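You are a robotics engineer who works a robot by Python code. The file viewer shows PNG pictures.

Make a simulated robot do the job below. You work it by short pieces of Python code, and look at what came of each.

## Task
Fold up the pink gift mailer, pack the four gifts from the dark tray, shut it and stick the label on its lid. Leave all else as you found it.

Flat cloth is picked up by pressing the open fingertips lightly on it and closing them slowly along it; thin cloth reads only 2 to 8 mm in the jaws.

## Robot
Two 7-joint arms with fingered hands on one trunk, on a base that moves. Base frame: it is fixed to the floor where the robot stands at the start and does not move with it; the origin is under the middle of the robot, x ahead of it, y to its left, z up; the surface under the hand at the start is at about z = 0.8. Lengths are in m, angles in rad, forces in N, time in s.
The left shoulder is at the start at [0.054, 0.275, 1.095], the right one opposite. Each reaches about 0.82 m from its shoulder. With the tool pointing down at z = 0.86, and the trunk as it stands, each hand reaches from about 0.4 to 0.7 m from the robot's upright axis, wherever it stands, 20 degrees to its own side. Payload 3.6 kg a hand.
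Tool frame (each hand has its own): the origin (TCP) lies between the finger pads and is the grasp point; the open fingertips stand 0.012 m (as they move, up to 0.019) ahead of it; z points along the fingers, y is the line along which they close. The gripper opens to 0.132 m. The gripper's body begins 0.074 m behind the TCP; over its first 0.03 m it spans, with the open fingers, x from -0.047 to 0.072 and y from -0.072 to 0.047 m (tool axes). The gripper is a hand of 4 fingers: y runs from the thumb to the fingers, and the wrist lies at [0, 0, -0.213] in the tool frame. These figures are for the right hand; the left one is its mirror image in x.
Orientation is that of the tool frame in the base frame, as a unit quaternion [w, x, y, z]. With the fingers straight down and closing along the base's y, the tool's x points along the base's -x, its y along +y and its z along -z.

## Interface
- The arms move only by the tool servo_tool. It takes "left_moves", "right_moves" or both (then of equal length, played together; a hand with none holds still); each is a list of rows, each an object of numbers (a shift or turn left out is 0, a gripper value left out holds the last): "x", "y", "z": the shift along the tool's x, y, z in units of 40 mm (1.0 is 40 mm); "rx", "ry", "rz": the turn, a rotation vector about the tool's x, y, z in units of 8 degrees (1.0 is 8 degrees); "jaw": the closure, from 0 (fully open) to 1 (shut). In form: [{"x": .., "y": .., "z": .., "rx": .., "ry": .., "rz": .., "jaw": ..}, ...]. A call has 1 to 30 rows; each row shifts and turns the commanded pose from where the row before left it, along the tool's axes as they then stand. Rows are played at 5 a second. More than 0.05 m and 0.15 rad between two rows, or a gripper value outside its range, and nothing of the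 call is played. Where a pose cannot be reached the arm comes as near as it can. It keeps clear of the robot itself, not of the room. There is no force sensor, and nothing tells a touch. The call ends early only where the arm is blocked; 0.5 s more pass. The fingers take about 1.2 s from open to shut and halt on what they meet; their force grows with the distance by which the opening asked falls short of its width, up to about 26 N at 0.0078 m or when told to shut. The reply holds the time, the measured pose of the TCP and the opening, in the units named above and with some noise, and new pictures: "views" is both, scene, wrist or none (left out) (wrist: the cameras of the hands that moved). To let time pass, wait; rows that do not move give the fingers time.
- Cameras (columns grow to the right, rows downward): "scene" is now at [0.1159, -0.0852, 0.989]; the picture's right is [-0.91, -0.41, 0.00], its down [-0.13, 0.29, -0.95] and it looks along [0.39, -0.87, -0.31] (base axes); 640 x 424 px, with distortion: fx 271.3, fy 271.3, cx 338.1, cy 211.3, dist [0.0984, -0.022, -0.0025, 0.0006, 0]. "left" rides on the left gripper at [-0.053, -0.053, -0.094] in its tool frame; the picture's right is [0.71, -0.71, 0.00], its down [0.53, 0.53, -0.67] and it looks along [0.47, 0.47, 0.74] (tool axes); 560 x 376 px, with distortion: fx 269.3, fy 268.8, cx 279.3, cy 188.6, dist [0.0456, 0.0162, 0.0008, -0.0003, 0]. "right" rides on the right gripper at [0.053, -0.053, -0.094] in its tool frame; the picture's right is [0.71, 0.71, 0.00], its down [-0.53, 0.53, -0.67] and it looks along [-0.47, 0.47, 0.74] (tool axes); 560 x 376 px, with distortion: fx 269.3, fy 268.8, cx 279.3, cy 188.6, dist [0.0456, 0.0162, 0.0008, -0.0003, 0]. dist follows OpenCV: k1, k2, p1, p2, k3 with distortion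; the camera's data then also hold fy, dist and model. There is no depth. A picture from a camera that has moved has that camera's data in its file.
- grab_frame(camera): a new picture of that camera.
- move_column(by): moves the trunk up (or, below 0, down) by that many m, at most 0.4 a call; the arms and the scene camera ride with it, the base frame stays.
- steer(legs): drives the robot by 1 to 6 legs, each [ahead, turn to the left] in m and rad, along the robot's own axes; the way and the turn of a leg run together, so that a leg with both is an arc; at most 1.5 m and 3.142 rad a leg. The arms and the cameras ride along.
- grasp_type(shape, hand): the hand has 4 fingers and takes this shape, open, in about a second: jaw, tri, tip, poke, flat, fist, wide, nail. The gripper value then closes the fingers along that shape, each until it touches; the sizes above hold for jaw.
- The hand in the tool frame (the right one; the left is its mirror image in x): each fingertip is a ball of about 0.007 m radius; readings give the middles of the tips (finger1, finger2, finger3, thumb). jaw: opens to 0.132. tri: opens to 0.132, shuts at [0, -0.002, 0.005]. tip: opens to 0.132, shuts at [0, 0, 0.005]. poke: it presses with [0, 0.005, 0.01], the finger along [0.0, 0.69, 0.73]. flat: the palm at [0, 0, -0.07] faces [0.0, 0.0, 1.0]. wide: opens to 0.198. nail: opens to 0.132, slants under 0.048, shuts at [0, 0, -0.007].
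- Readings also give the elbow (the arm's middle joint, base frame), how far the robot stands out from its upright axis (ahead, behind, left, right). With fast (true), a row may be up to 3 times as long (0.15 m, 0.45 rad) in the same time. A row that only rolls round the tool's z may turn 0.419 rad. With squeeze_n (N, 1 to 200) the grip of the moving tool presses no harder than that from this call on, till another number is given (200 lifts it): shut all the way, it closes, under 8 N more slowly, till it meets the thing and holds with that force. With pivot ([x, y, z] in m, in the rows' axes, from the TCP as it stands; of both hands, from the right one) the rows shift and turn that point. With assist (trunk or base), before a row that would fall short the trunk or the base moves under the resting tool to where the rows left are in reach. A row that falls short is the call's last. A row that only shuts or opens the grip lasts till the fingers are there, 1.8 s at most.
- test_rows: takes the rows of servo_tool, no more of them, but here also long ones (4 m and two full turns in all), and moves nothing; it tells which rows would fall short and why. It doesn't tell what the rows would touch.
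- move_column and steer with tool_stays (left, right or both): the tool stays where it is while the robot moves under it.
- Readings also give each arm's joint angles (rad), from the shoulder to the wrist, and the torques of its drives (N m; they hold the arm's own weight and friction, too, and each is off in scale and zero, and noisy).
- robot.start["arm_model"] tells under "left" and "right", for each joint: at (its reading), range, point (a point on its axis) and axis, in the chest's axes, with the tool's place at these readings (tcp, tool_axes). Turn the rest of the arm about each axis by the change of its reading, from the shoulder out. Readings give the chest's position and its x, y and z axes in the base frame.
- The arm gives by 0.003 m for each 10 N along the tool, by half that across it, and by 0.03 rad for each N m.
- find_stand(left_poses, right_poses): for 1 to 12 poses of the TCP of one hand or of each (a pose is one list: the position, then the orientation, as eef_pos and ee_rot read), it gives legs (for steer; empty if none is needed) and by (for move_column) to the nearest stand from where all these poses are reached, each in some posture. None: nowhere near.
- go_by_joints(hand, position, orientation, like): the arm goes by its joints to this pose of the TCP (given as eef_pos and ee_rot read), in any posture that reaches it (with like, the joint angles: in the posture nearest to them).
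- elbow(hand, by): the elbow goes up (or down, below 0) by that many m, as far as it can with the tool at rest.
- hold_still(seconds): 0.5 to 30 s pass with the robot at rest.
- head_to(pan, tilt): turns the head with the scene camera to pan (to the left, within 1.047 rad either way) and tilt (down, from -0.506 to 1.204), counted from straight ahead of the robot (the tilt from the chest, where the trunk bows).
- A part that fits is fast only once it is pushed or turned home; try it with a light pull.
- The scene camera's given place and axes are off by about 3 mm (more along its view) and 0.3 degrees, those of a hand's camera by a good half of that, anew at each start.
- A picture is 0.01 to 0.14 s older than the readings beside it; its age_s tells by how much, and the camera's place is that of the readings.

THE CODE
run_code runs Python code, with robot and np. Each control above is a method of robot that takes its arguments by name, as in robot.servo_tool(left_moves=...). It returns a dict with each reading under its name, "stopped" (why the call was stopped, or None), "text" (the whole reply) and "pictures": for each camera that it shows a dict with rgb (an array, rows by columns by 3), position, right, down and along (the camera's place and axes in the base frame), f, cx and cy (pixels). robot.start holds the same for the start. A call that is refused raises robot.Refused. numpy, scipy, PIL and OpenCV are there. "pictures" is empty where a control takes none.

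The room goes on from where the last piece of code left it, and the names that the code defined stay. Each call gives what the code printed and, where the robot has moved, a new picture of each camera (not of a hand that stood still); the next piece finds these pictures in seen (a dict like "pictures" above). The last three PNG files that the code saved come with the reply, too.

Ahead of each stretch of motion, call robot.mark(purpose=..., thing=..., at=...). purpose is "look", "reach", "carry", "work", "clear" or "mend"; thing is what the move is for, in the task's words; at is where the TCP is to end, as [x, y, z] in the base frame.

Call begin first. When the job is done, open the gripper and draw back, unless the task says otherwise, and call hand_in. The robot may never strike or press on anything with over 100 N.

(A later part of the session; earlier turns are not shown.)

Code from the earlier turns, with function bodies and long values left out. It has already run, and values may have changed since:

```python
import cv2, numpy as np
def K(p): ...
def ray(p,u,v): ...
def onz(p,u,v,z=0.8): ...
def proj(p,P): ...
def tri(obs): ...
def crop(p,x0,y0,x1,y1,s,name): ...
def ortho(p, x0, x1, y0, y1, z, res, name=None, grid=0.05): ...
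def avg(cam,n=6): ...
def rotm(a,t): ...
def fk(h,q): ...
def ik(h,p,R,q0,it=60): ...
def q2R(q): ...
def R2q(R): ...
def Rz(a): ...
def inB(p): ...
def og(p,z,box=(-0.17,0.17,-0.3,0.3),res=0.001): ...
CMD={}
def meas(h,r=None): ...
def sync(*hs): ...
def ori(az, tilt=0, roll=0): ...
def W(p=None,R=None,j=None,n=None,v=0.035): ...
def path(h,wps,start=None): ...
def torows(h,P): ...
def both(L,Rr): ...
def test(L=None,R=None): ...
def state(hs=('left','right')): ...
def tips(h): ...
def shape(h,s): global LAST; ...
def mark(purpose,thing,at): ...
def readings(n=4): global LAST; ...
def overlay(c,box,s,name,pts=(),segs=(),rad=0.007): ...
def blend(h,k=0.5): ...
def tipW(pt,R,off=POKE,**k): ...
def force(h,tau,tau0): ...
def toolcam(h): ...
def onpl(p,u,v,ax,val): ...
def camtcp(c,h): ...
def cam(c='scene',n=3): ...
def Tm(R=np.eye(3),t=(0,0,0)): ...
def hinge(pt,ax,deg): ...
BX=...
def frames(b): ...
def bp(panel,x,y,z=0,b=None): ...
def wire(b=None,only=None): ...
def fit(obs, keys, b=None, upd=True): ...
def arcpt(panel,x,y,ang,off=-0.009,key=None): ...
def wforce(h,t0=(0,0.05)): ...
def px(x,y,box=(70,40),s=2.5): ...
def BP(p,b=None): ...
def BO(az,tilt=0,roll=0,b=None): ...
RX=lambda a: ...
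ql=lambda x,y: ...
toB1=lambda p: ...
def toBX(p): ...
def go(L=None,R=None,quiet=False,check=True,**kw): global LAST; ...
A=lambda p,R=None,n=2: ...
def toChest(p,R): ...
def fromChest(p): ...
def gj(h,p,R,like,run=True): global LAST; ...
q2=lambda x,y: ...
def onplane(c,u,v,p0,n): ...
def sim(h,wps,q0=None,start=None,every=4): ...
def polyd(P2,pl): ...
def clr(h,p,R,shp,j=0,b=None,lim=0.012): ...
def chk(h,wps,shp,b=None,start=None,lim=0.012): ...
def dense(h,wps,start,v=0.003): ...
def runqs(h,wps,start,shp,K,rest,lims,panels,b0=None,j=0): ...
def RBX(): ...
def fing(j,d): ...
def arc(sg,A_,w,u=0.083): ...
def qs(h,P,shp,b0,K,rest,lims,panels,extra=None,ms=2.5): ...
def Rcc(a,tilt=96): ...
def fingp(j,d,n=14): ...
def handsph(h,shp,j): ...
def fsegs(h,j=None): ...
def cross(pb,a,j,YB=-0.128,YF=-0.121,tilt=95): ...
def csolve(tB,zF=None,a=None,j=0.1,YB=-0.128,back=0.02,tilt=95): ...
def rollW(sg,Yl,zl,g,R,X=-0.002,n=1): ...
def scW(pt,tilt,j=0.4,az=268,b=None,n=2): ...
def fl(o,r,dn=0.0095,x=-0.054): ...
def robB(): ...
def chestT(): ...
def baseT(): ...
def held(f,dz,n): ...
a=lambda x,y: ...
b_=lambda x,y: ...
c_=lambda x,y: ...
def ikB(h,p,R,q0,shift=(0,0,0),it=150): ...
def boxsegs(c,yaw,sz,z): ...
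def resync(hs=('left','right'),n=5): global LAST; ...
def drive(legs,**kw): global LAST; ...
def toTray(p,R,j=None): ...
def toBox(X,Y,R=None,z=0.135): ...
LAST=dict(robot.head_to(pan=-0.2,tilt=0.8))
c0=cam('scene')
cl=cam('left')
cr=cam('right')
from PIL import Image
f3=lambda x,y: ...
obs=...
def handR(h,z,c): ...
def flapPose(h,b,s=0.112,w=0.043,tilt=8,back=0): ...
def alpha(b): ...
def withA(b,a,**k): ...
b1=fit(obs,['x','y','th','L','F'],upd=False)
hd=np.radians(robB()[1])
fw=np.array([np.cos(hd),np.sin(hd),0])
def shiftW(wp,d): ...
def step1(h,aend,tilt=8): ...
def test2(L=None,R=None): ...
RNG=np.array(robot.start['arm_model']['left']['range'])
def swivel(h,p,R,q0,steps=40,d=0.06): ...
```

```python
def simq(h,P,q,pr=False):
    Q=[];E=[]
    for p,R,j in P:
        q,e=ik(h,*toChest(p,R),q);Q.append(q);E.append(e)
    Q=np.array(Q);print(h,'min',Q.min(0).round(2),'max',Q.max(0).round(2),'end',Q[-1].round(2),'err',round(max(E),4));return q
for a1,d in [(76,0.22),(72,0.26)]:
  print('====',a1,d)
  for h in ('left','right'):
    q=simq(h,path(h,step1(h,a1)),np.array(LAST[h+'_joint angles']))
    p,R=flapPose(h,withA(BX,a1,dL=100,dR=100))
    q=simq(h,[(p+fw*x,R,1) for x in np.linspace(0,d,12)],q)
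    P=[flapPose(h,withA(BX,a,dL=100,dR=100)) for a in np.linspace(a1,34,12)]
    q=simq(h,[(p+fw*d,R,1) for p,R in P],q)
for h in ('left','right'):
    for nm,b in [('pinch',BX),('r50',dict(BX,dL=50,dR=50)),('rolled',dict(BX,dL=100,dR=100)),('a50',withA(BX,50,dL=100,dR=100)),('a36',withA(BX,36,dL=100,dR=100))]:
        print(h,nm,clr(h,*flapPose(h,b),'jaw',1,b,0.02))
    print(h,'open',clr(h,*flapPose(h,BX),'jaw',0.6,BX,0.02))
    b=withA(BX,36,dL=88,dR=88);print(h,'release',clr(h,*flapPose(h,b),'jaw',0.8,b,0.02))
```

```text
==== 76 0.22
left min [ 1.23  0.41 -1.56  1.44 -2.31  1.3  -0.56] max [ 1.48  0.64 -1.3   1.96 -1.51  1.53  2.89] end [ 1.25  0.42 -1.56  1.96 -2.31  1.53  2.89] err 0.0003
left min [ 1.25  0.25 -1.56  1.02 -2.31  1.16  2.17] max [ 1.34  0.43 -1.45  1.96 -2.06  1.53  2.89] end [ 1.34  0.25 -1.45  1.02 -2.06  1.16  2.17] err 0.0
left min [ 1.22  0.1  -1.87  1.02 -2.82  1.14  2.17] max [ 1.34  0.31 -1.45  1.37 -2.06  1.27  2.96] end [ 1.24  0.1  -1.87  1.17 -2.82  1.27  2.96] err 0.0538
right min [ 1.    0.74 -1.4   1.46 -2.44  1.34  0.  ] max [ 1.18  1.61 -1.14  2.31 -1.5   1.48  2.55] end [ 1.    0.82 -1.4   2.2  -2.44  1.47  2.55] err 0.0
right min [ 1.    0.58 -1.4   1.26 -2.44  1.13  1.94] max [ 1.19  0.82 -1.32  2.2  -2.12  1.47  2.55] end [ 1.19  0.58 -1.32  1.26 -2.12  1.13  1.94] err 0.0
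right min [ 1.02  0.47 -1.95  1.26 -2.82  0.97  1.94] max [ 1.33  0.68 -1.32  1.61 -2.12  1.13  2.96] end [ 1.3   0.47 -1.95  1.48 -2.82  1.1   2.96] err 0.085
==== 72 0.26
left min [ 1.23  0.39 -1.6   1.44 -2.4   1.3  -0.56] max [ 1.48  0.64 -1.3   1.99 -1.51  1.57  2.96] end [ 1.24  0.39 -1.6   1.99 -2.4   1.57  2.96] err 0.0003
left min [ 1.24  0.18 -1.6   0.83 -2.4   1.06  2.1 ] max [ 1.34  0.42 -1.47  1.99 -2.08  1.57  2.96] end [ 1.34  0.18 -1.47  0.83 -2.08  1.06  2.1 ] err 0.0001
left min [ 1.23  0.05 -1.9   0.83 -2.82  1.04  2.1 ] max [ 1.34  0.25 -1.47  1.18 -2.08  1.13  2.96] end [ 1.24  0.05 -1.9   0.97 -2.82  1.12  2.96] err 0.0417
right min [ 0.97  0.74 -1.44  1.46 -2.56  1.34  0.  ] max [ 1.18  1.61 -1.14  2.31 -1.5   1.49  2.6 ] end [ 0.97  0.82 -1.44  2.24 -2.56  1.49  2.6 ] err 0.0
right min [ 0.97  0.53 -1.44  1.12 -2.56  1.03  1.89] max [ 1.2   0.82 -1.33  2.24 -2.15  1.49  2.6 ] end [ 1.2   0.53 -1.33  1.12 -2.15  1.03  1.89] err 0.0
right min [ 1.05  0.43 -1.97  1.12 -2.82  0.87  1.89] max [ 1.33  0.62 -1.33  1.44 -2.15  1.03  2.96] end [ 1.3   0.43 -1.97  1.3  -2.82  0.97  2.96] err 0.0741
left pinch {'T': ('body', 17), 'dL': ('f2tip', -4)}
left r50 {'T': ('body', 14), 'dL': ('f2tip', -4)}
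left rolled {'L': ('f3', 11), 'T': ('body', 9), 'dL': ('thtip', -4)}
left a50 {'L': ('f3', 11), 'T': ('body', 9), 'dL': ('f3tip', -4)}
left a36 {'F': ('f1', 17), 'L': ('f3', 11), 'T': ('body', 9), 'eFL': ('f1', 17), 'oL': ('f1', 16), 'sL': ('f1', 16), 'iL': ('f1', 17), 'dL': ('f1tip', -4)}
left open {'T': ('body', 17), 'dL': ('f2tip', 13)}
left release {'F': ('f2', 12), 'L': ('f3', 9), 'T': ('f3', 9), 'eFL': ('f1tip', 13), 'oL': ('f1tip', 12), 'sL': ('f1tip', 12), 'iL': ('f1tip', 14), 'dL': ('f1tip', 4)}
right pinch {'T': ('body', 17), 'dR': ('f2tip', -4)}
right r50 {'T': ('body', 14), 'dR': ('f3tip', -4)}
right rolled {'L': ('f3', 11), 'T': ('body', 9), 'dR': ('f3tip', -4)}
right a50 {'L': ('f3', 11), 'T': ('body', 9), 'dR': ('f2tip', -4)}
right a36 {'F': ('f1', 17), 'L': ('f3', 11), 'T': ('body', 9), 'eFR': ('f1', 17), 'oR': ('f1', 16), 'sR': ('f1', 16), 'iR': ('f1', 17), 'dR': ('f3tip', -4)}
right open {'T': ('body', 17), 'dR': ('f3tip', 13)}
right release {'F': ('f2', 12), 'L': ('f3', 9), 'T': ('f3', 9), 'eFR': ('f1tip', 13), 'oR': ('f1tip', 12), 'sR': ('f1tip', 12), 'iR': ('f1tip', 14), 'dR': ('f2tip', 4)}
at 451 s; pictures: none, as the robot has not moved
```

```python
print(LAST['text'][-900:] if 'text' in LAST else LAST.keys())
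for d,dz in [(0.10,0.16),(0.10,0.20),(0.07,0.24),(0.10,0.24)]:
    print('=====',d,dz)
    WP={h:shiftW(step1(h,42),fw*d+[0,0,dz]) for h in ('left','right')}
    for h in WP:
        p0,R0=CMD[h]
        simq(h,path(h,WP[h]),np.array(LAST[h+'_joint angles']))
    print(test2(L=WP['left'],R=WP['right']))
```

```text
5]]
left_joint angles: [1.503, 0.391, -1.353, 1.765, -1.627, 1.492, -0.641]
left_joint torques: [13.53, 5.05, 5.71, -0.82, 0.02, 0.02, -0.08]
left_elbow: [0.5125, -0.0397, 1.3295]
right_eef_pos: [0.1541, -0.5815, 1.1158]
right_ee_rot: [-0.001, -0.056, 0.998, 0.003]
right_finger_gap: 0.0662
right_shape: jaw
right_fingertips: [[0.0387, 0.0002, 0.0051], [0.0, 0.0404, 0.0048], [-0.0399, 0.0005, 0.0045], [0.0003, -0.0397, 0.0051]]
right_joint angles: [1.056, 1.682, -1.131, 2.347, -1.501, 1.342, 1.864]
right_joint torques: [7.25, 6.59, 5.02, -1.02, 0.1, 0.05, -0.03]
right_elbow: [-0.1154, -0.6665, 1.3961]
trunk travel left (down, up): [-0.6, 0.076]
robot x, y, heading: [0.0694, -0.11, -0.523]
stands out: [0.423, 0.259, 0.357, 0.65]
chest position: [0.0691, -0.1091, 1.3236]
chest axes: [[0.8687, -0.4954, -0.0022], [0.4954, 0.8687, 0.0001], [0.0019, -0.0011, 1.0]]
head pan, tilt: [-0.202, 0.799]
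===== 0.1 0.16
left min [ 1.32  0.38 -1.62  0.82 -2.78  1.35 -0.59] max [ 1.74  0.57 -1.23  2.09 -1.32  1.89  2.96] end [ 1.32  0.38 -1.58  2.09 -2.78  1.89  2.96] err 0.0001
right min [ 1.08  0.63 -1.75  0.8  -2.82  1.38 -0.31] max [ 1.53  1.61 -1.09  2.37 -1.39  1.8   2.96] end [ 1.41  0.85 -1.75  2.37 -2.82  1.58  2.96] err 0.0159
right hand would fall short: row 30 (row 30: joint 5, 7 at its end (1 is at the shoulder); short by 0.003 m and 0.017 rad; another
===== 0.1 0.2
left min [ 1.41  0.41 -1.64  0.76 -2.67  1.36 -0.59] max [ 1.84  0.6  -1.22  2.15 -1.3   1.92  2.96] end [ 1.41  0.41 -1.51  2.15 -2.67  1.92  2.96] err 0.0002
right min [ 1.09  0.62 -1.63  0.74 -2.82  1.38 -0.33] max [ 1.6   1.61 -1.07  2.45 -1.36  1.87  2.88] end [ 1.37  0.91 -1.63  2.45 -2.82  1.62  2.88] err 0.0002
every row is in reach
===== 0.07 0.24
left min [ 1.48  0.42 -1.57  0.97 -2.55  1.39 -0.58] max [ 1.95  0.66 -1.19  2.25 -1.24  1.97  2.96] end [ 1.48  0.43 -1.43  2.25 -2.55  1.97  2.96] err 0.0159
right min [ 0.91  0.72 -1.33  0.95 -2.82  1.38 -0.19] max [ 1.62  1.62 -0.85  2.47 -1.31  1.97  2.72] end [ 0.99  0.76 -1.06  2.47 -2.82  1.9   2.43] err 0.0261
left hand would fall short: row 29, 30 (row 29: joint 6, 7 at its end (1 is at the shoulder); short by 0.005 m and 0.035 rad; anot | right hand would fall short: row 29, 30 (row 29: joint 4 at its end (1 is at the shoulder); short by 0.006 m and 0.052 rad; the la
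===== 0.1 0.24
left min [ 1.5   0.42 -1.61  0.66 -2.56  1.38 -0.59] max [ 1.92  0.63 -1.2   2.19 -1.27  1.93  2.96] end [ 1.5   0.44 -1.45  2.19 -2.56  1.93  2.96] err 0.0001
right min [ 0.98  0.59 -1.38  0.62 -2.82  1.39 -0.37] max [ 1.69  1.61 -1.05  2.47 -1.33  1.94  2.72] end [ 0.98  0.84 -1.05  2.47 -2.82  1.8   2.42] err 0.002
every row is in reach
at 451 s; pictures: scene
```

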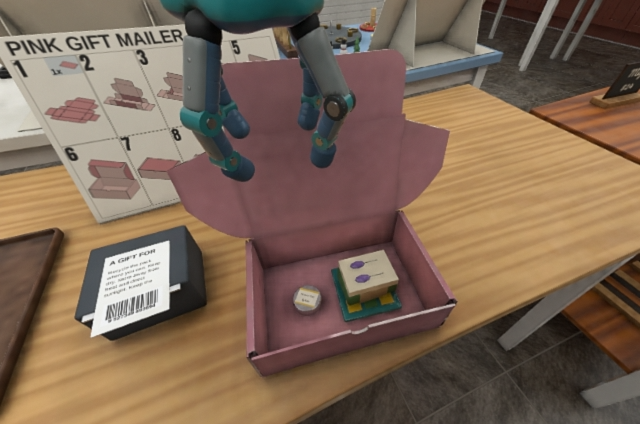

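```python
def tuckPose(b,d=0.047,Y=-0.101,phi=0,camk='in',back=0):
    T=frames(b)['T'];f=np.radians(phi);z=np.cos(f)*T[:3,1]-np.sin(f)*T[:3,0]
    c={'in':T[:3,2],'out':-T[:3,2],'tip':T[:3,0],'root':-T[:3,0]}[camk]
    return (T@[0.31+d,Y,0,1])[:3]-z*(0.005+back),handR('right',z,c)
for phi in (0,15,30):
  for d in (0.047,0.056):
    print('phi',phi,'d',d,[ (t,clr('right',*tuckPose(withA(BX,38,dL=88,dR=88,T=t),d,-0.100,phi),'jaw',1,withA(BX,38,dL=88,dR=88,T=t),0.03).get('dR'),clr('right',*tuckPose(withA(BX,38,dL=88,dR=88,T=t),d,-0.100,phi),'jaw',0.88,withA(BX,38,dL=88,dR=88,T=t),0.03).get('dR')) for t in (70,80,90,100)])
for d,dz in [(0.10,0.21),(0.2,0.21)]:
  S_=fw*d+[0,0,dz];print('=====',d,dz)
  WP=shiftW(step1('right',42),fw*0.1+[0,0,dz]);P=path('right',WP);q1=simq('right',P,np.array(LAST['right_joint angles']))
  p,R,j=P[-1];P=[(p+fw*x,R,1) for x in np.linspace(0,d-0.1,8)];q1=simq('right',P,q1)
  for camk in ('in','root','tip'):
    for phi in (0,25):
      b=withA(BX,42,dL=88,dR=88)
      wp=[W(*flapPose('right',b,back=0.04)),W(*tuckPose(b,phi=phi,camk=camk,back=0.06)),W(*tuckPose(b,phi=phi,camk=camk))]+[W(*tuckPose(withA(b,42-6*t/75,T=t),phi=phi,camk=camk)) for t in np.linspace(0,75,11)]
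      print(camk,phi,end=' ');simq('right',path('right',shiftW(wp,S_),P[-1]),q1)
```

```text
phi 0 d 0.047 [(70, ('th', 7), ('th', 1)), (80, ('th', 2), ('th', -3)), (90, ('th', -3), ('th', -6)), (100, ('th', -6), ('f1', -8))]
phi 0 d 0.056 [(70, ('th', 11), ('th', 6)), (80, ('th', 5), ('th', 0)), (90, ('th', -1), ('th', -6)), (100, ('th', -7), ('f1', -7))]
phi 15 d 0.047 [(70, ('th', 12), ('th', 6)), (80, ('th', 6), ('th', 0)), (90, ('th', -1), ('th', -6)), (100, ('f1', -7), ('th', -8))]
phi 15 d 0.056 [(70, ('th', 17), ('th', 11)), (80, ('th', 9), ('th', 4)), (90, ('th', 2), ('th', -3)), (100, ('th', -5), ('th', -8))]
phi 30 d 0.047 [(70, ('th', 16), ('th', 10)), (80, ('th', 8), ('th', 3)), (90, ('th', 1), ('th', -4)), (100, ('th', -7), ('th', -7))]
phi 30 d 0.056 [(70, ('th', 21), ('th', 15)), (80, ('th', 12), ('th', 7)), (90, ('th', 4), ('th', -2)), (100, ('th', -5), ('th', -7))]
===== 0.1 0.21
right min [ 1.09  0.62 -1.51  0.72 -2.81  1.38 -0.34] max [ 1.62  1.61 -1.07  2.46 -1.35  1.88  2.79] end [ 1.29  0.92 -1.51  2.46 -2.81  1.65  2.79] err 0.0003
right min [ 1.29  0.92 -1.51  2.46 -2.81  1.65  2.79] max [ 1.29  0.92 -1.51  2.46 -2.81  1.65  2.79] end [ 1.29  0.92 -1.51  2.46 -2.81  1.65  2.79] err 0.0
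in 0 right min [ 0.34 -0.01 -1.28  1.75 -2.82  1.73  0.64] max [ 1.1   0.89  0.5   2.47 -1.3   1.97  2.5 ] end [ 0.34 -0.01  0.44  1.77 -1.49  1.95  0.64] err 0.0345
in 25 right min [ 0.07 -0.16 -1.28  1.92 -2.82  1.59  0.54] max [ 1.1   0.89  0.52  2.47 -1.45  1.97  2.53] end [ 0.1  -0.16  0.44  1.92 -1.45  1.63  0.54] err 0.0345
root 0 right min [ 0.2   0.17 -1.28  1.74 -2.82  1.4  -0.96] max [ 1.1   0.89  0.25  2.47 -1.09  1.81  2.5 ] end [ 0.27  0.2   0.24  1.77 -1.33  1.73 -0.96] err 0.039
root 25 right min [-0.03  0.16 -1.28  1.91 -2.82  1.03 -1.14] max [ 1.1   0.89  0.18  2.47 -1.17  1.81  2.5 ] end [-0.    0.21  0.11  1.91 -1.17  1.23 -1.14] err 0.0412
tip 0 right min [ 0.95 -0.36 -2.53  2.47 -2.82  1.57  0.46] max [ 2.93  0.89 -1.06  2.47 -2.82  1.97  2.96] end [ 2.46 -0.36 -2.53  2.47 -2.82  1.97  0.46] err 0.6036
tip 25 right min [ 0.95 -0.36 -2.53  2.47 -2.82  1.53  0.65] max [ 2.93  0.89 -1.06  2.47 -2.82  1.97  2.96] end [ 2.52 -0.36 -2.53  2.47 -2.82  1.97  0.65] err 0.4948
===== 0.2 0.21
right min [ 1.09  0.62 -1.51  0.72 -2.81  1.38 -0.34] max [ 1.62  1.61 -1.07  2.46 -1.35  1.88  2.79] end [ 1.29  0.92 -1.51  2.46 -2.81  1.65  2.79] err 0.0003
right min [ 1.29  0.92 -1.51  2.12 -2.81  1.35  2.65] max [ 1.34  0.94 -1.48  2.46 -2.74  1.65  2.79] end [ 1.34  0.92 -1.48  2.12 -2.74  1.35  2.65] err 0.0
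in 0 right min [ 0.7   0.84 -1.52  1.28 -2.72  0.63  0.03] max [ 1.41  1.34 -0.71  2.28 -0.1   1.37  2.58] end [ 0.7   0.84 -0.71  1.32 -0.46  1.19  0.03] err 0.0002
in 25 right min [ 0.32  0.59 -1.52  1.54 -2.72  0.46  0.08] max [ 1.4   1.43 -0.3   2.28 -0.39  1.37  2.58] end [ 0.32  0.59 -0.3   1.54 -0.65  0.94  0.08] err 0.0001
root 0 right min [ 1.27  0.97 -2.17  1.28 -2.72 -1.4   1.  ] max [ 1.73  1.42 -1.48  2.3  -2.37  1.37  2.58] end [ 1.27  1.02 -1.78  1.33 -2.71 -1.19  1.  ] err 0.0002
root 25 right min [ 1.2   0.97 -2.52  1.56 -2.72 -1.14  0.51] max [ 2.08  1.47 -1.47  2.31 -2.02  1.37  2.58] end [ 1.2   1.04 -1.89  1.56 -2.14 -1.14  0.51] err 0.0001
tip 0 right min [ 1.37 -0.36 -2.53  2.2  -2.82  1.26  0.52] max [ 2.93  1.02 -1.5   2.47 -2.71  1.97  2.96] end [ 2.52 -0.36 -2.53  2.47 -2.82  1.97  0.52] err 0.6517
tip 25 right min [ 1.37 -0.36 -2.53  2.2  -2.82  1.22  0.62] max [ 2.93  1.03 -1.5   2.47 -2.71  1.97  2.96] end [ 2.49 -0.36 -2.53  2.4  -2.82  1.97  0.62] err 0.5129
at 451 s; pictures: none, as the robot has not moved
```

```python
for dz,a1,d in [(0.14,78,0.22),(0.17,80,0.22),(0.17,76,0.25),(0.20,80,0.22)]:
  print('====',dz,a1,d)
  for h in ('left','right'):
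    Z=np.array([0,0,dz]);p0,R0=CMD[h]
    q=np.array(LAST[h+'_joint angles'])
    q=simq(h,[(p0+Z*x,R0,1) for x in np.linspace(0,1,8)]+path(h,shiftW(step1(h,a1),Z),(p0+Z,R0,0.5)),q)
    p,R=flapPose(h,withA(BX,a1,dL=100,dR=100))
    q=simq(h,[(p+Z+fw*x,R,1) for x in np.linspace(0,d,12)],q)
    P=[flapPose(h,withA(BX,a,dL=100,dR=100)) for a in np.linspace(a1,40,12)]+[flapPose(h,withA(BX,40,dL=90,dR=90),back=x) for x in (0,0.02,0.04)]
    q=simq(h,[(p+Z+fw*d,R,1) for p,R in P],q)
```

```text
==== 0.14 78 0.22
left min [ 1.47  0.39 -1.56  1.52 -1.8   1.37 -0.66] max [ 1.75  0.75 -1.16  2.08 -1.28  1.67  2.93] end [ 1.75  0.56 -1.56  2.08 -1.8   1.39  2.93] err 0.0
left min [ 1.67  0.39 -1.57  1.13 -1.8   1.25  2.14] max [ 1.75  0.57 -1.55  2.08 -1.68  1.39  2.93] end [ 1.67  0.39 -1.55  1.13 -1.68  1.25  2.14] err 0.0
left min [ 1.45  0.39 -1.79  1.13 -2.73  1.17  2.14] max [ 1.68  0.46 -1.55  1.88 -1.68  1.53  2.96] end [ 1.52  0.43 -1.76  1.88 -2.7   1.53  2.88] err 0.0
right min [ 1.05  0.85 -1.23  1.52 -1.96  1.34  0.08] max [ 1.38  1.75 -0.95  2.35 -1.14  1.73  2.55] end [ 1.32  0.94 -1.23  2.32 -1.96  1.58  2.55] err 0.0
right min [ 1.32  0.69 -1.24  1.36 -1.96  1.36  1.88] max [ 1.41  0.94 -1.23  2.32 -1.89  1.58  2.55] end [ 1.41  0.69 -1.24  1.36 -1.89  1.36  1.88] err 0.0
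right min [ 1.16  0.69 -2.06  1.36 -2.82  1.11  1.88] max [ 1.66  0.83 -1.24  2.11 -1.89  1.36  2.96] end [ 1.66  0.81 -2.04  2.11 -2.82  1.22  2.96] err 0.0154
==== 0.17 80 0.22
left min [ 1.5   0.39 -1.55  1.5  -1.66  1.35 -0.68] max [ 1.84  0.77 -1.12  2.05 -1.23  1.72  2.85] end [ 1.84  0.6  -1.55  2.05 -1.66  1.35  2.85] err 0.0
left min [ 1.73  0.39 -1.57  1.06 -1.66  1.29  2.06] max [ 1.84  0.6  -1.55  2.05 -1.57  1.35  2.85] end [ 1.73  0.39 -1.56  1.06 -1.57  1.29  2.06] err 0.0
left min [ 1.53  0.39 -1.81  1.06 -2.66  1.16  2.06] max [ 1.76  0.48 -1.56  1.93 -1.57  1.53  2.96] end [ 1.6   0.46 -1.74  1.93 -2.63  1.53  2.88] err 0.0
right min [ 1.05  0.86 -1.17  1.5  -1.82  1.34  0.09] max [ 1.43  1.75 -0.91  2.35 -1.09  1.79  2.51] end [ 1.39  0.96 -1.17  2.28 -1.82  1.6   2.51] err 0.0
right min [ 1.39  0.68 -1.21  1.29 -1.83  1.43  1.82] max [ 1.46  0.96 -1.17  2.28 -1.82  1.6   2.51] end [ 1.46  0.68 -1.21  1.29 -1.82  1.43  1.82] err 0.0
right min [ 1.18  0.68 -2.06  1.29 -2.82  1.11  1.82] max [ 1.72  0.86 -1.21  2.16 -1.82  1.43  2.96] end [ 1.72  0.86 -2.04  2.16 -2.82  1.21  2.96] err 0.0056
==== 0.17 76 0.25
left min [ 1.5   0.39 -1.58  1.5  -1.74  1.35 -0.68] max [ 1.86  0.77 -1.12  2.12 -1.23  1.72  2.96] end [ 1.86  0.58 -1.58  2.12 -1.74  1.37  2.96] err 0.0
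left min [ 1.72  0.35 -1.6   1.   -1.74  1.23  2.04] max [ 1.86  0.59 -1.58  2.12 -1.62  1.37  2.96] end [ 1.72  0.35 -1.58  1.   -1.62  1.23  2.04] err 0.0
left min [ 1.58  0.35 -1.84  1.   -2.62  1.11  2.04] max [ 1.75  0.46 -1.58  1.83 -1.62  1.41  2.96] end [ 1.65  0.46 -1.8   1.83 -2.59  1.41  2.88] err 0.0
right min [ 1.05  0.86 -1.2   1.5  -1.91  1.34  0.09] max [ 1.43  1.75 -0.91  2.36 -1.09  1.79  2.58] end [ 1.38  0.97 -1.2   2.36 -1.91  1.6   2.58] err 0.0
right min [ 1.38  0.66 -1.23  1.24 -1.92  1.35  1.81] max [ 1.46  0.97 -1.2   2.36 -1.88  1.6   2.58] end [ 1.46  0.66 -1.23  1.24 -1.88  1.35  1.81] err 0.0
right min [ 1.19  0.66 -2.09  1.24 -2.82  1.02  1.81] max [ 1.74  0.84 -1.23  2.05 -1.88  1.35  2.96] end [ 1.74  0.84 -2.07  2.05 -2.82  1.12  2.96] err 0.0014
==== 0.2 80 0.22
left min [ 1.5   0.39 -1.56  1.47 -1.63  1.33 -0.69] max [ 1.93  0.78 -1.08  2.04 -1.19  1.76  2.81] end [ 1.93  0.63 -1.56  2.04 -1.56  1.33  2.81] err 0.0
left min [ 1.8   0.4  -1.59  1.05 -1.56  1.3   2.03] max [ 1.93  0.63 -1.56  2.04 -1.5   1.33  2.81] end [ 1.8   0.4  -1.58  1.05 -1.5   1.31  2.03] err 0.0
left min [ 1.61  0.4  -1.82  1.05 -2.59  1.15  2.03] max [ 1.84  0.5  -1.58  1.96 -1.5   1.52  2.96] end [ 1.68  0.49 -1.73  1.96 -2.55  1.52  2.88] err 0.0
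right min [ 1.05  0.87 -1.14  1.47 -1.73  1.34  0.1 ] max [ 1.48  1.75 -0.88  2.35 -1.04  1.86  2.49] end [ 1.45  0.98 -1.13  2.27 -1.73  1.62  2.49] err 0.0
right min [ 1.44  0.69 -1.19  1.28 -1.79  1.47  1.81] max [ 1.51  0.98 -1.13  2.27 -1.73  1.62  2.49] end [ 1.51  0.69 -1.19  1.28 -1.79  1.47  1.81] err 0.0
right min [ 1.24  0.69 -1.52  1.28 -2.82  1.24  1.81] max [ 1.51  0.98 -1.19  2.21 -1.79  1.47  2.62] end [ 1.34  0.98 -1.51  2.21 -2.8   1.35  2.53] err 0.0001
at 451 s; pictures: none, as the robot has not moved
```

```python
cHi=(c0,cl,cr)
mark('reach','dust flaps of the pink gift mailer',flapPose('left',BX)[0])
shape('left','jaw')
r=robot.move_column(by=-0.21,tool_stays='both');LAST=dict(r);print(r['stopped']);state();sync()
r=robot.head_to(pan=-0.15,tilt=0.2);LAST=dict(r);sync()
c1=cam('scene');print(c1['position'],toBX(c1['position']))
S=wire(only=['L','T','dL','dR','F','B','sL','sR'])
overlay(c1,(0,0,640,424),2,'s0.png',segs=S);print(robB())
```

```text
left jaw None [[-0.0721, 0.0, 0.0052], [-0.0005, 0.0715, 0.0057], [0.071, 0.0006, 0.0061], [0.0002, -0.0714, 0.0059]]
None
left p [-0.0138  0.4522  0.2904] err mm [-1.5  0.6  2.4] rot err deg [ 0.1 -0.  -0.2] gap 0.1317 jaw
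   q [1.866, 0.48, -1.049, 1.658, -1.253, 1.791, -0.663] tau [12.43, 6.53, 5.01, -2.18, -0.03, -0.1, -0.06] elbow [0.047  0.7303 0.4336]
right p [-0.1457  0.1129  0.3174] err mm [ 0.8 -0.4  1.6] rot err deg [0. 0. 0.] gap 0.0662 jaw
   q [1.518, 1.733, -0.857, 2.131, -0.997, 1.868, 1.831] tau [5.96, 2.69, 4.33, -2.58, 0.01, -0.09, -0.07] elbow [-0.378  -0.0285  0.4329]
[-0.1928  0.4903  0.2404] [-0.1857  0.0557  0.2404]
(array([-0.355,  0.545]), np.float64(-14.3))
at 457 s; pictures: scene, left, s0.png
```

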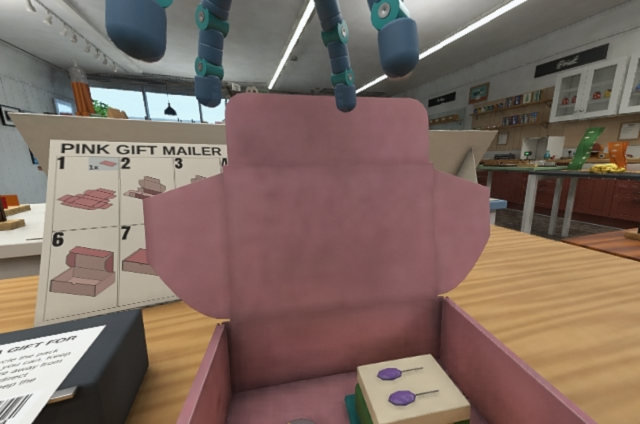

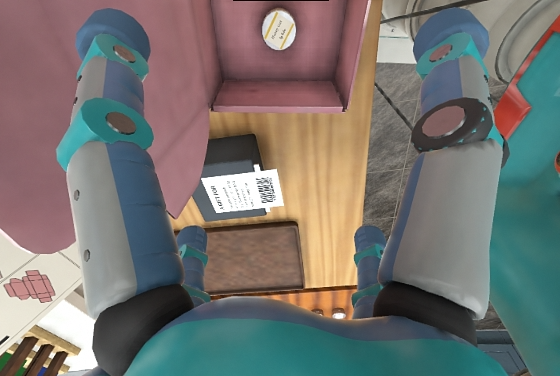

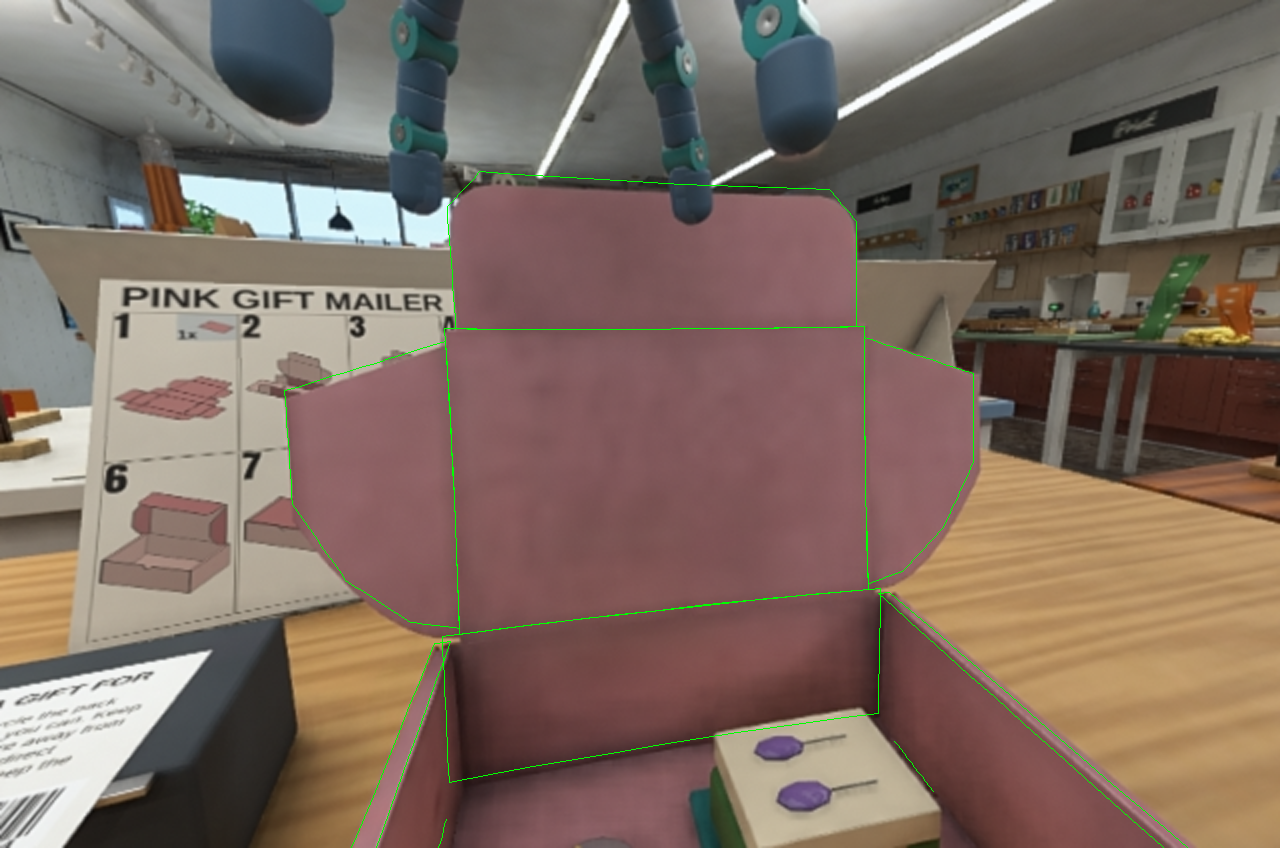

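```python
Image.fromarray(np.vstack([np.hstack([overlay(c1,(130,150,240,210),6,None),overlay(c1,(410,150,520,210),6,None)]),np.hstack([overlay(c1,(180,280,290,340),6,None),overlay(c1,(400,260,510,320),6,None)])])).save('a.png')
g=lambda x,y:(x/2-.5,y/2-.5)
for nm,a,b,m in [('dL',f3(46,416),g(286,392),bp('dL',0.281,0.182)),('dR',f3(900,303),g(979,375),bp('dR',0.281,-0.182)),('LR',f3(766,252),g(869,326),bp('L',0.31,-0.113))]:
    P=tri([(c0,*a),(c1,*b)]);P=P[0] if isinstance(P,tuple) else P
    print(nm,toBX(P),'model',toBX(m))
```

```text
dL [0.1049 0.1831 0.2015] model [0.1034 0.182  0.2023]
dR [ 0.0995 -0.1823  0.202 ] model [ 0.1028 -0.182   0.2024]
LR [ 0.1087 -0.1154  0.2314] model [ 0.1072 -0.113   0.231 ]
at 457 s; pictures: a.png
```

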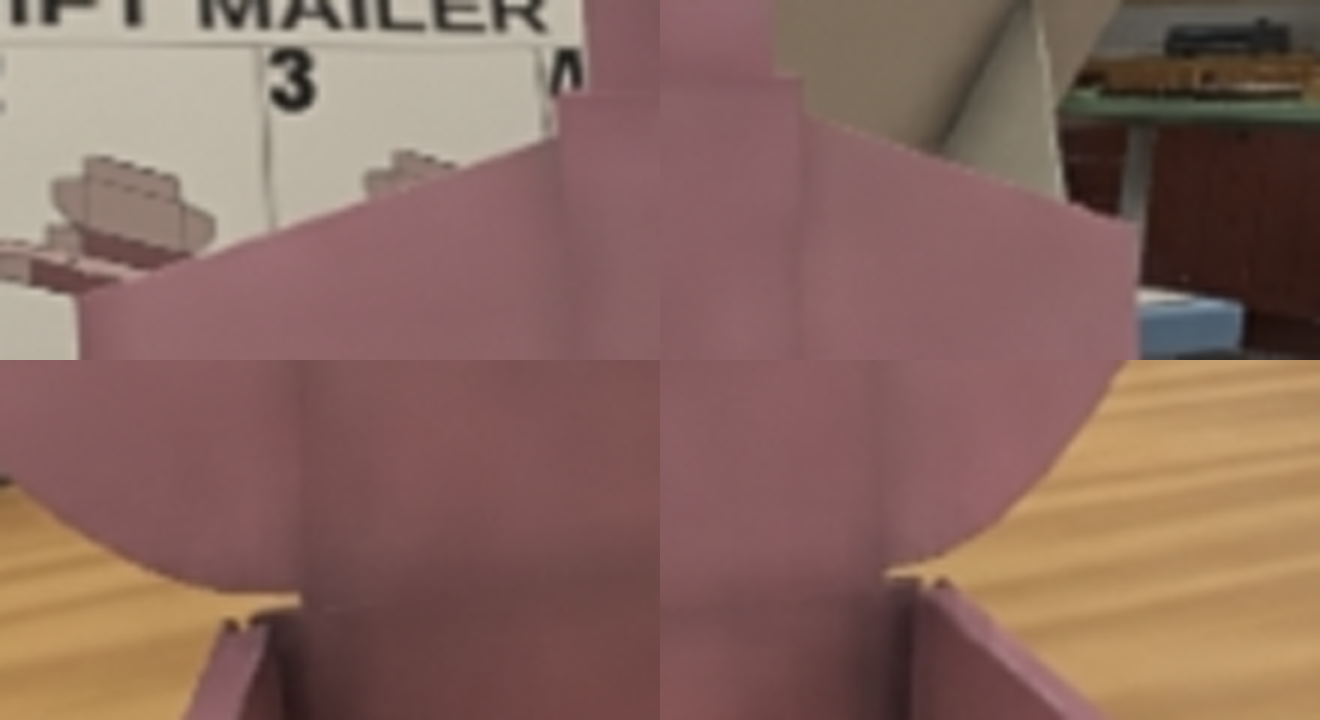

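```python
BX['dR']=1.5;BX['dL']=-0.5
pl,Rl=flapPose('left',BX);pr,Rr=flapPose('right',BX)
wl=[W(BP((0.035,0.145,0.28)),BO(100),j=0.45,n=8),W(flapPose('left',BX,back=0.05)[0]+RBX()@[0,0.004,0],Rl,j=0.62,n=6),W(pl,Rl,n=4)]
wr=[W(BP((0.05,-0.215,0.28)),BO(190),j=0.55,n=8),W(flapPose('right',BX,back=0.05)[0]+RBX()@[0,-0.004,0],Rr,j=0.62,n=6),W(pr,Rr,n=4)]
chk('left',wl,'jaw');chk('right',wr,'jaw');print(len(path('left',wl)),len(path('right',wr)));print(test2(L=wl,R=wr))
```

```text
left 10 [0.072 0.156 0.262] {'T': ('th', 8)}
left 11 [0.085 0.16  0.256] {'T': ('th', 1)}
left 16 [0.104 0.159 0.208] {'dL': ('thtip', 12)}
left 17 [0.102 0.157 0.195] {'dL': ('f1tip', 12)}
right 17 [ 0.102 -0.159  0.208] {'dR': ('f3tip', 12)}
right 18 [ 0.101 -0.157  0.196] {'dR': ('f1tip', 12)}
18 19
every row is in reach
at 457 s; pictures: scene
```

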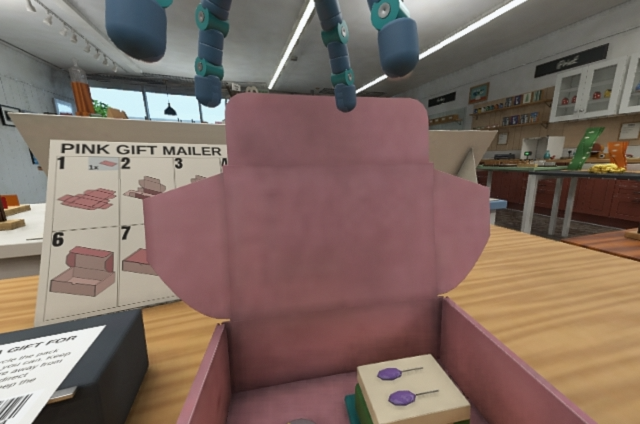

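```python
wl=[W(BP((0.03,0.165,0.28)),BO(105),j=0.55,n=8),W(BP((0.085,0.178,0.258)),BO(128),j=0.62,n=3),W(flapPose('left',BX,back=0.045)[0]+RBX()@[0,0.006,0],Rl,j=0.62,n=3),W(pl,Rl,n=4)]
chk('left',wl,'jaw')
wr=[W(BP((0.05,-0.215,0.28)),BO(190),j=0.55,n=9),W(flapPose('right',BX,back=0.05)[0]+RBX()@[0,-0.004,0],Rr,j=0.62,n=5),W(pr,Rr,n=4)]
chk('right',wr,'jaw')
mark('reach','dust flaps of the pink gift mailer',pl)
go(L=wl,R=wr,squeeze_n=22)
c2=cam('scene');cl=cam('left');cr=cam('right')
S=wire(only=['L','T','dL','dR','B','sL','sR'])
overlay(c2,(80,60,560,360),2.5,'s0.png',segs=S,pts=list(tips('left'))+list(tips('right')))
Image.fromarray(np.vstack([overlay(cl,(0,0,560,376),1.7,None,segs=S),overlay(cr,(0,0,560,376),1.7,None,segs=S)])).save('l0.png')
```

```text
left 15 [0.106 0.163 0.217] {'dL': ('thtip', 12)}
left 16 [0.104 0.16  0.206] {'dL': ('f1tip', 12)}
left 17 [0.102 0.157 0.195] {'dL': ('f1tip', 12)}
right 16 [ 0.102 -0.159  0.208] {'dR': ('f3tip', 12)}
right 17 [ 0.101 -0.157  0.196] {'dR': ('f1tip', 12)}
left p [0.1097 0.534  0.1963] err mm [0.5 0.8 0.9] rot err deg [ 0.3 -0.1 -0.1] gap 0.0498 jaw
   q [1.677, 0.787, -1.297, 1.571, -1.189, 1.534, 0.403] tau [14.07, 4.88, 5.59, -1.23, 0.1, -0.1, -0.01] elbow [0.0628 0.8316 0.3917]
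right p [0.0471 0.226  0.1973] err mm [ 0.5 -0.2  1.7] rot err deg [-0.1 -0.1 -0.1] gap 0.0501 jaw
   q [1.508, 1.002, -1.14, 1.599, -1.25, 1.684, 0.157] tau [14.05, 4.74, 5.95, -0.97, 0.24, -0.07, -0.04] elbow [-0.17    0.0346  0.3704]
at 461 s; pictures: scene, right, left, s0.png, l0.png
```

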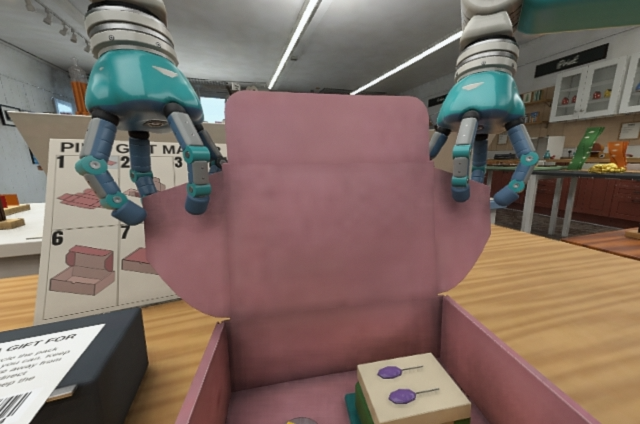

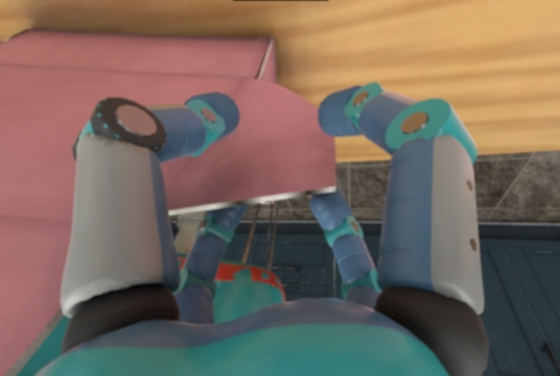

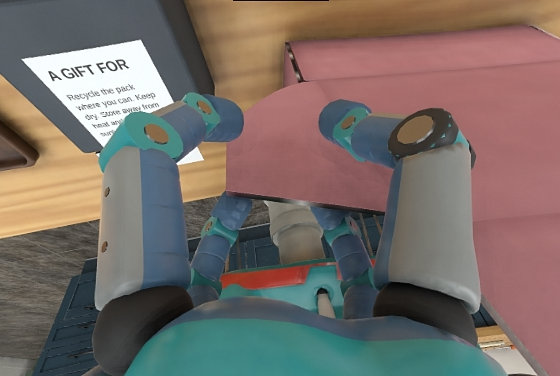

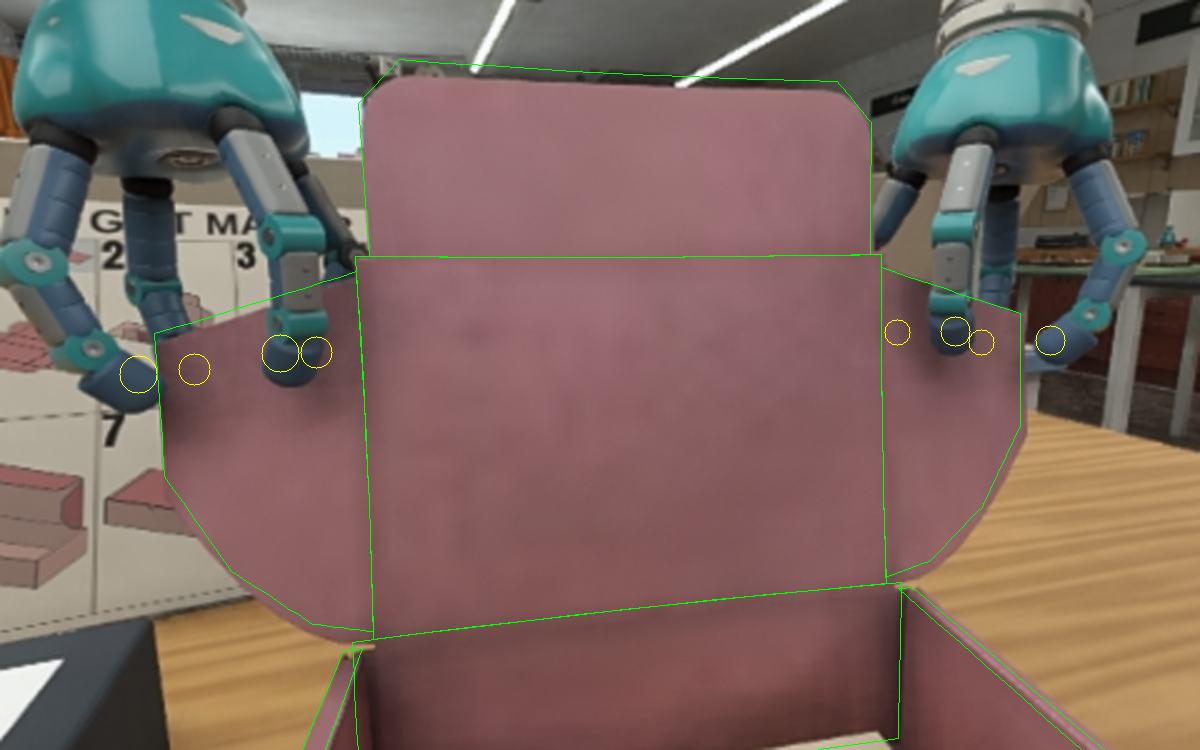

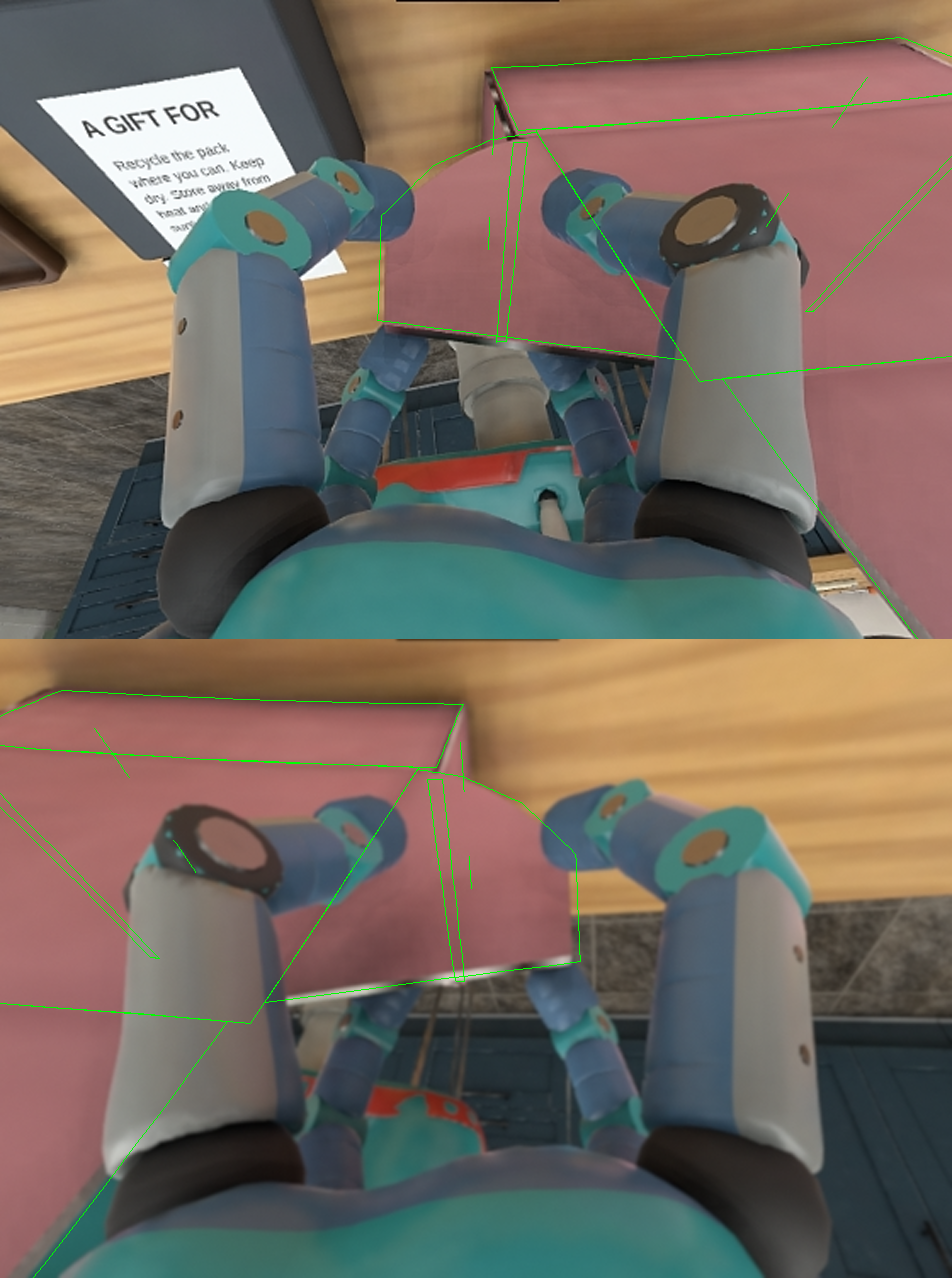

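```python
mark('work','dust flaps of the pink gift mailer',flapPose('left',dict(BX,dL=100))[0])
go(L=[W(j=0.85,n=2),W(j=1,n=3),W(n=1)],R=[W(j=0.85,n=2),W(j=1,n=3),W(n=1)],squeeze_n=22)
def rollseq(h,t0,t1,n,b=None): return [W(*flapPose(h,dict(b or BX,dL=t,dR=t))) for t in np.linspace(t0,t1,n+1)[1:]]
go(L=rollseq('left',0,55,8),R=rollseq('right',0,55,8))
BX['dL']=BX['dR']=55
def look(only=['L','T','dL','dR','B','F','sL','sR'],box=(80,60,560,424),hs=('left','right'),s=2.5):
    global c2,cl,cr
    c2=cam('scene');S=wire(only=only);overlay(c2,box,s,'s0.png',segs=S);I=[]
    if 'left' in hs: cl=cam('left');I.append(overlay(cl,(0,0,560,376),1.7,None,segs=S))
    if 'right' in hs: cr=cam('right');I.append(overlay(cr,(0,0,560,376),1.7,None,segs=S))
    if I: Image.fromarray(np.vstack(I)).save('l0.png')
look();print(LAST['left_fingertips'],LAST['right_fingertips'])
```

```text
left p [0.1093 0.534  0.1963] err mm [0.1 0.8 0.9] rot err deg [ 0.3 -0.1 -0.1] gap 0.018 jaw
   q [1.677, 0.785, -1.297, 1.569, -1.187, 1.536, 0.401] tau [14.55, 5.61, 5.73, -2.19, -0.05, -0.18, -0.03] elbow [0.066  0.8313 0.3886]
right p [0.0467 0.2257 0.1973] err mm [ 0.1 -0.5  1.7] rot err deg [ 0.   0.2 -0. ] gap 0.0171 jaw
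   q [1.508, 1.0, -1.14, 1.597, -1.248, 1.686, 0.155] tau [15.05, 4.03, 6.04, -1.2, 0.18, -0.29, -0.02] elbow [-0.1697  0.0354  0.3655]
left p [0.07   0.5222 0.2013] err mm [-0.5  0.2  0.4] rot err deg [-0.  -0.  -0.1] gap 0.018 jaw
   q [1.812, 0.796, -1.422, 1.775, -1.22, 1.407, 1.553] tau [13.19, 6.04, 4.77, -2.43, 0.24, 0.52, 0.05] elbow [0.0528 0.8255 0.4348]
right p [0.0168 0.2519 0.2021] err mm [0.2 0.8 1.2] rot err deg [-0.2 -0.3  0.1] gap 0.0171 jaw
   q [1.576, 1.065, -1.21, 1.861, -1.299, 1.576, 1.274] tau [11.98, 4.61, 5.36, -1.53, -0.31, 0.11, 0.18] elbow [-0.1817  0.027   0.3924]
[[-0.0085, 0.0002, 0.0017], [-0.0005, 0.0078, 0.0016], [0.0082, -0.0001, 0.0009], [0.0, -0.0075, 0.0017]] [[0.0093, 0.0004, 0.0014], [0.0, 0.0078, 0.0016], [-0.0084, -0.0003, 0.0026], [0.0003, -0.0081, 0.0005]]
at 466 s; pictures: scene, right, left, s0.png, l0.png
```

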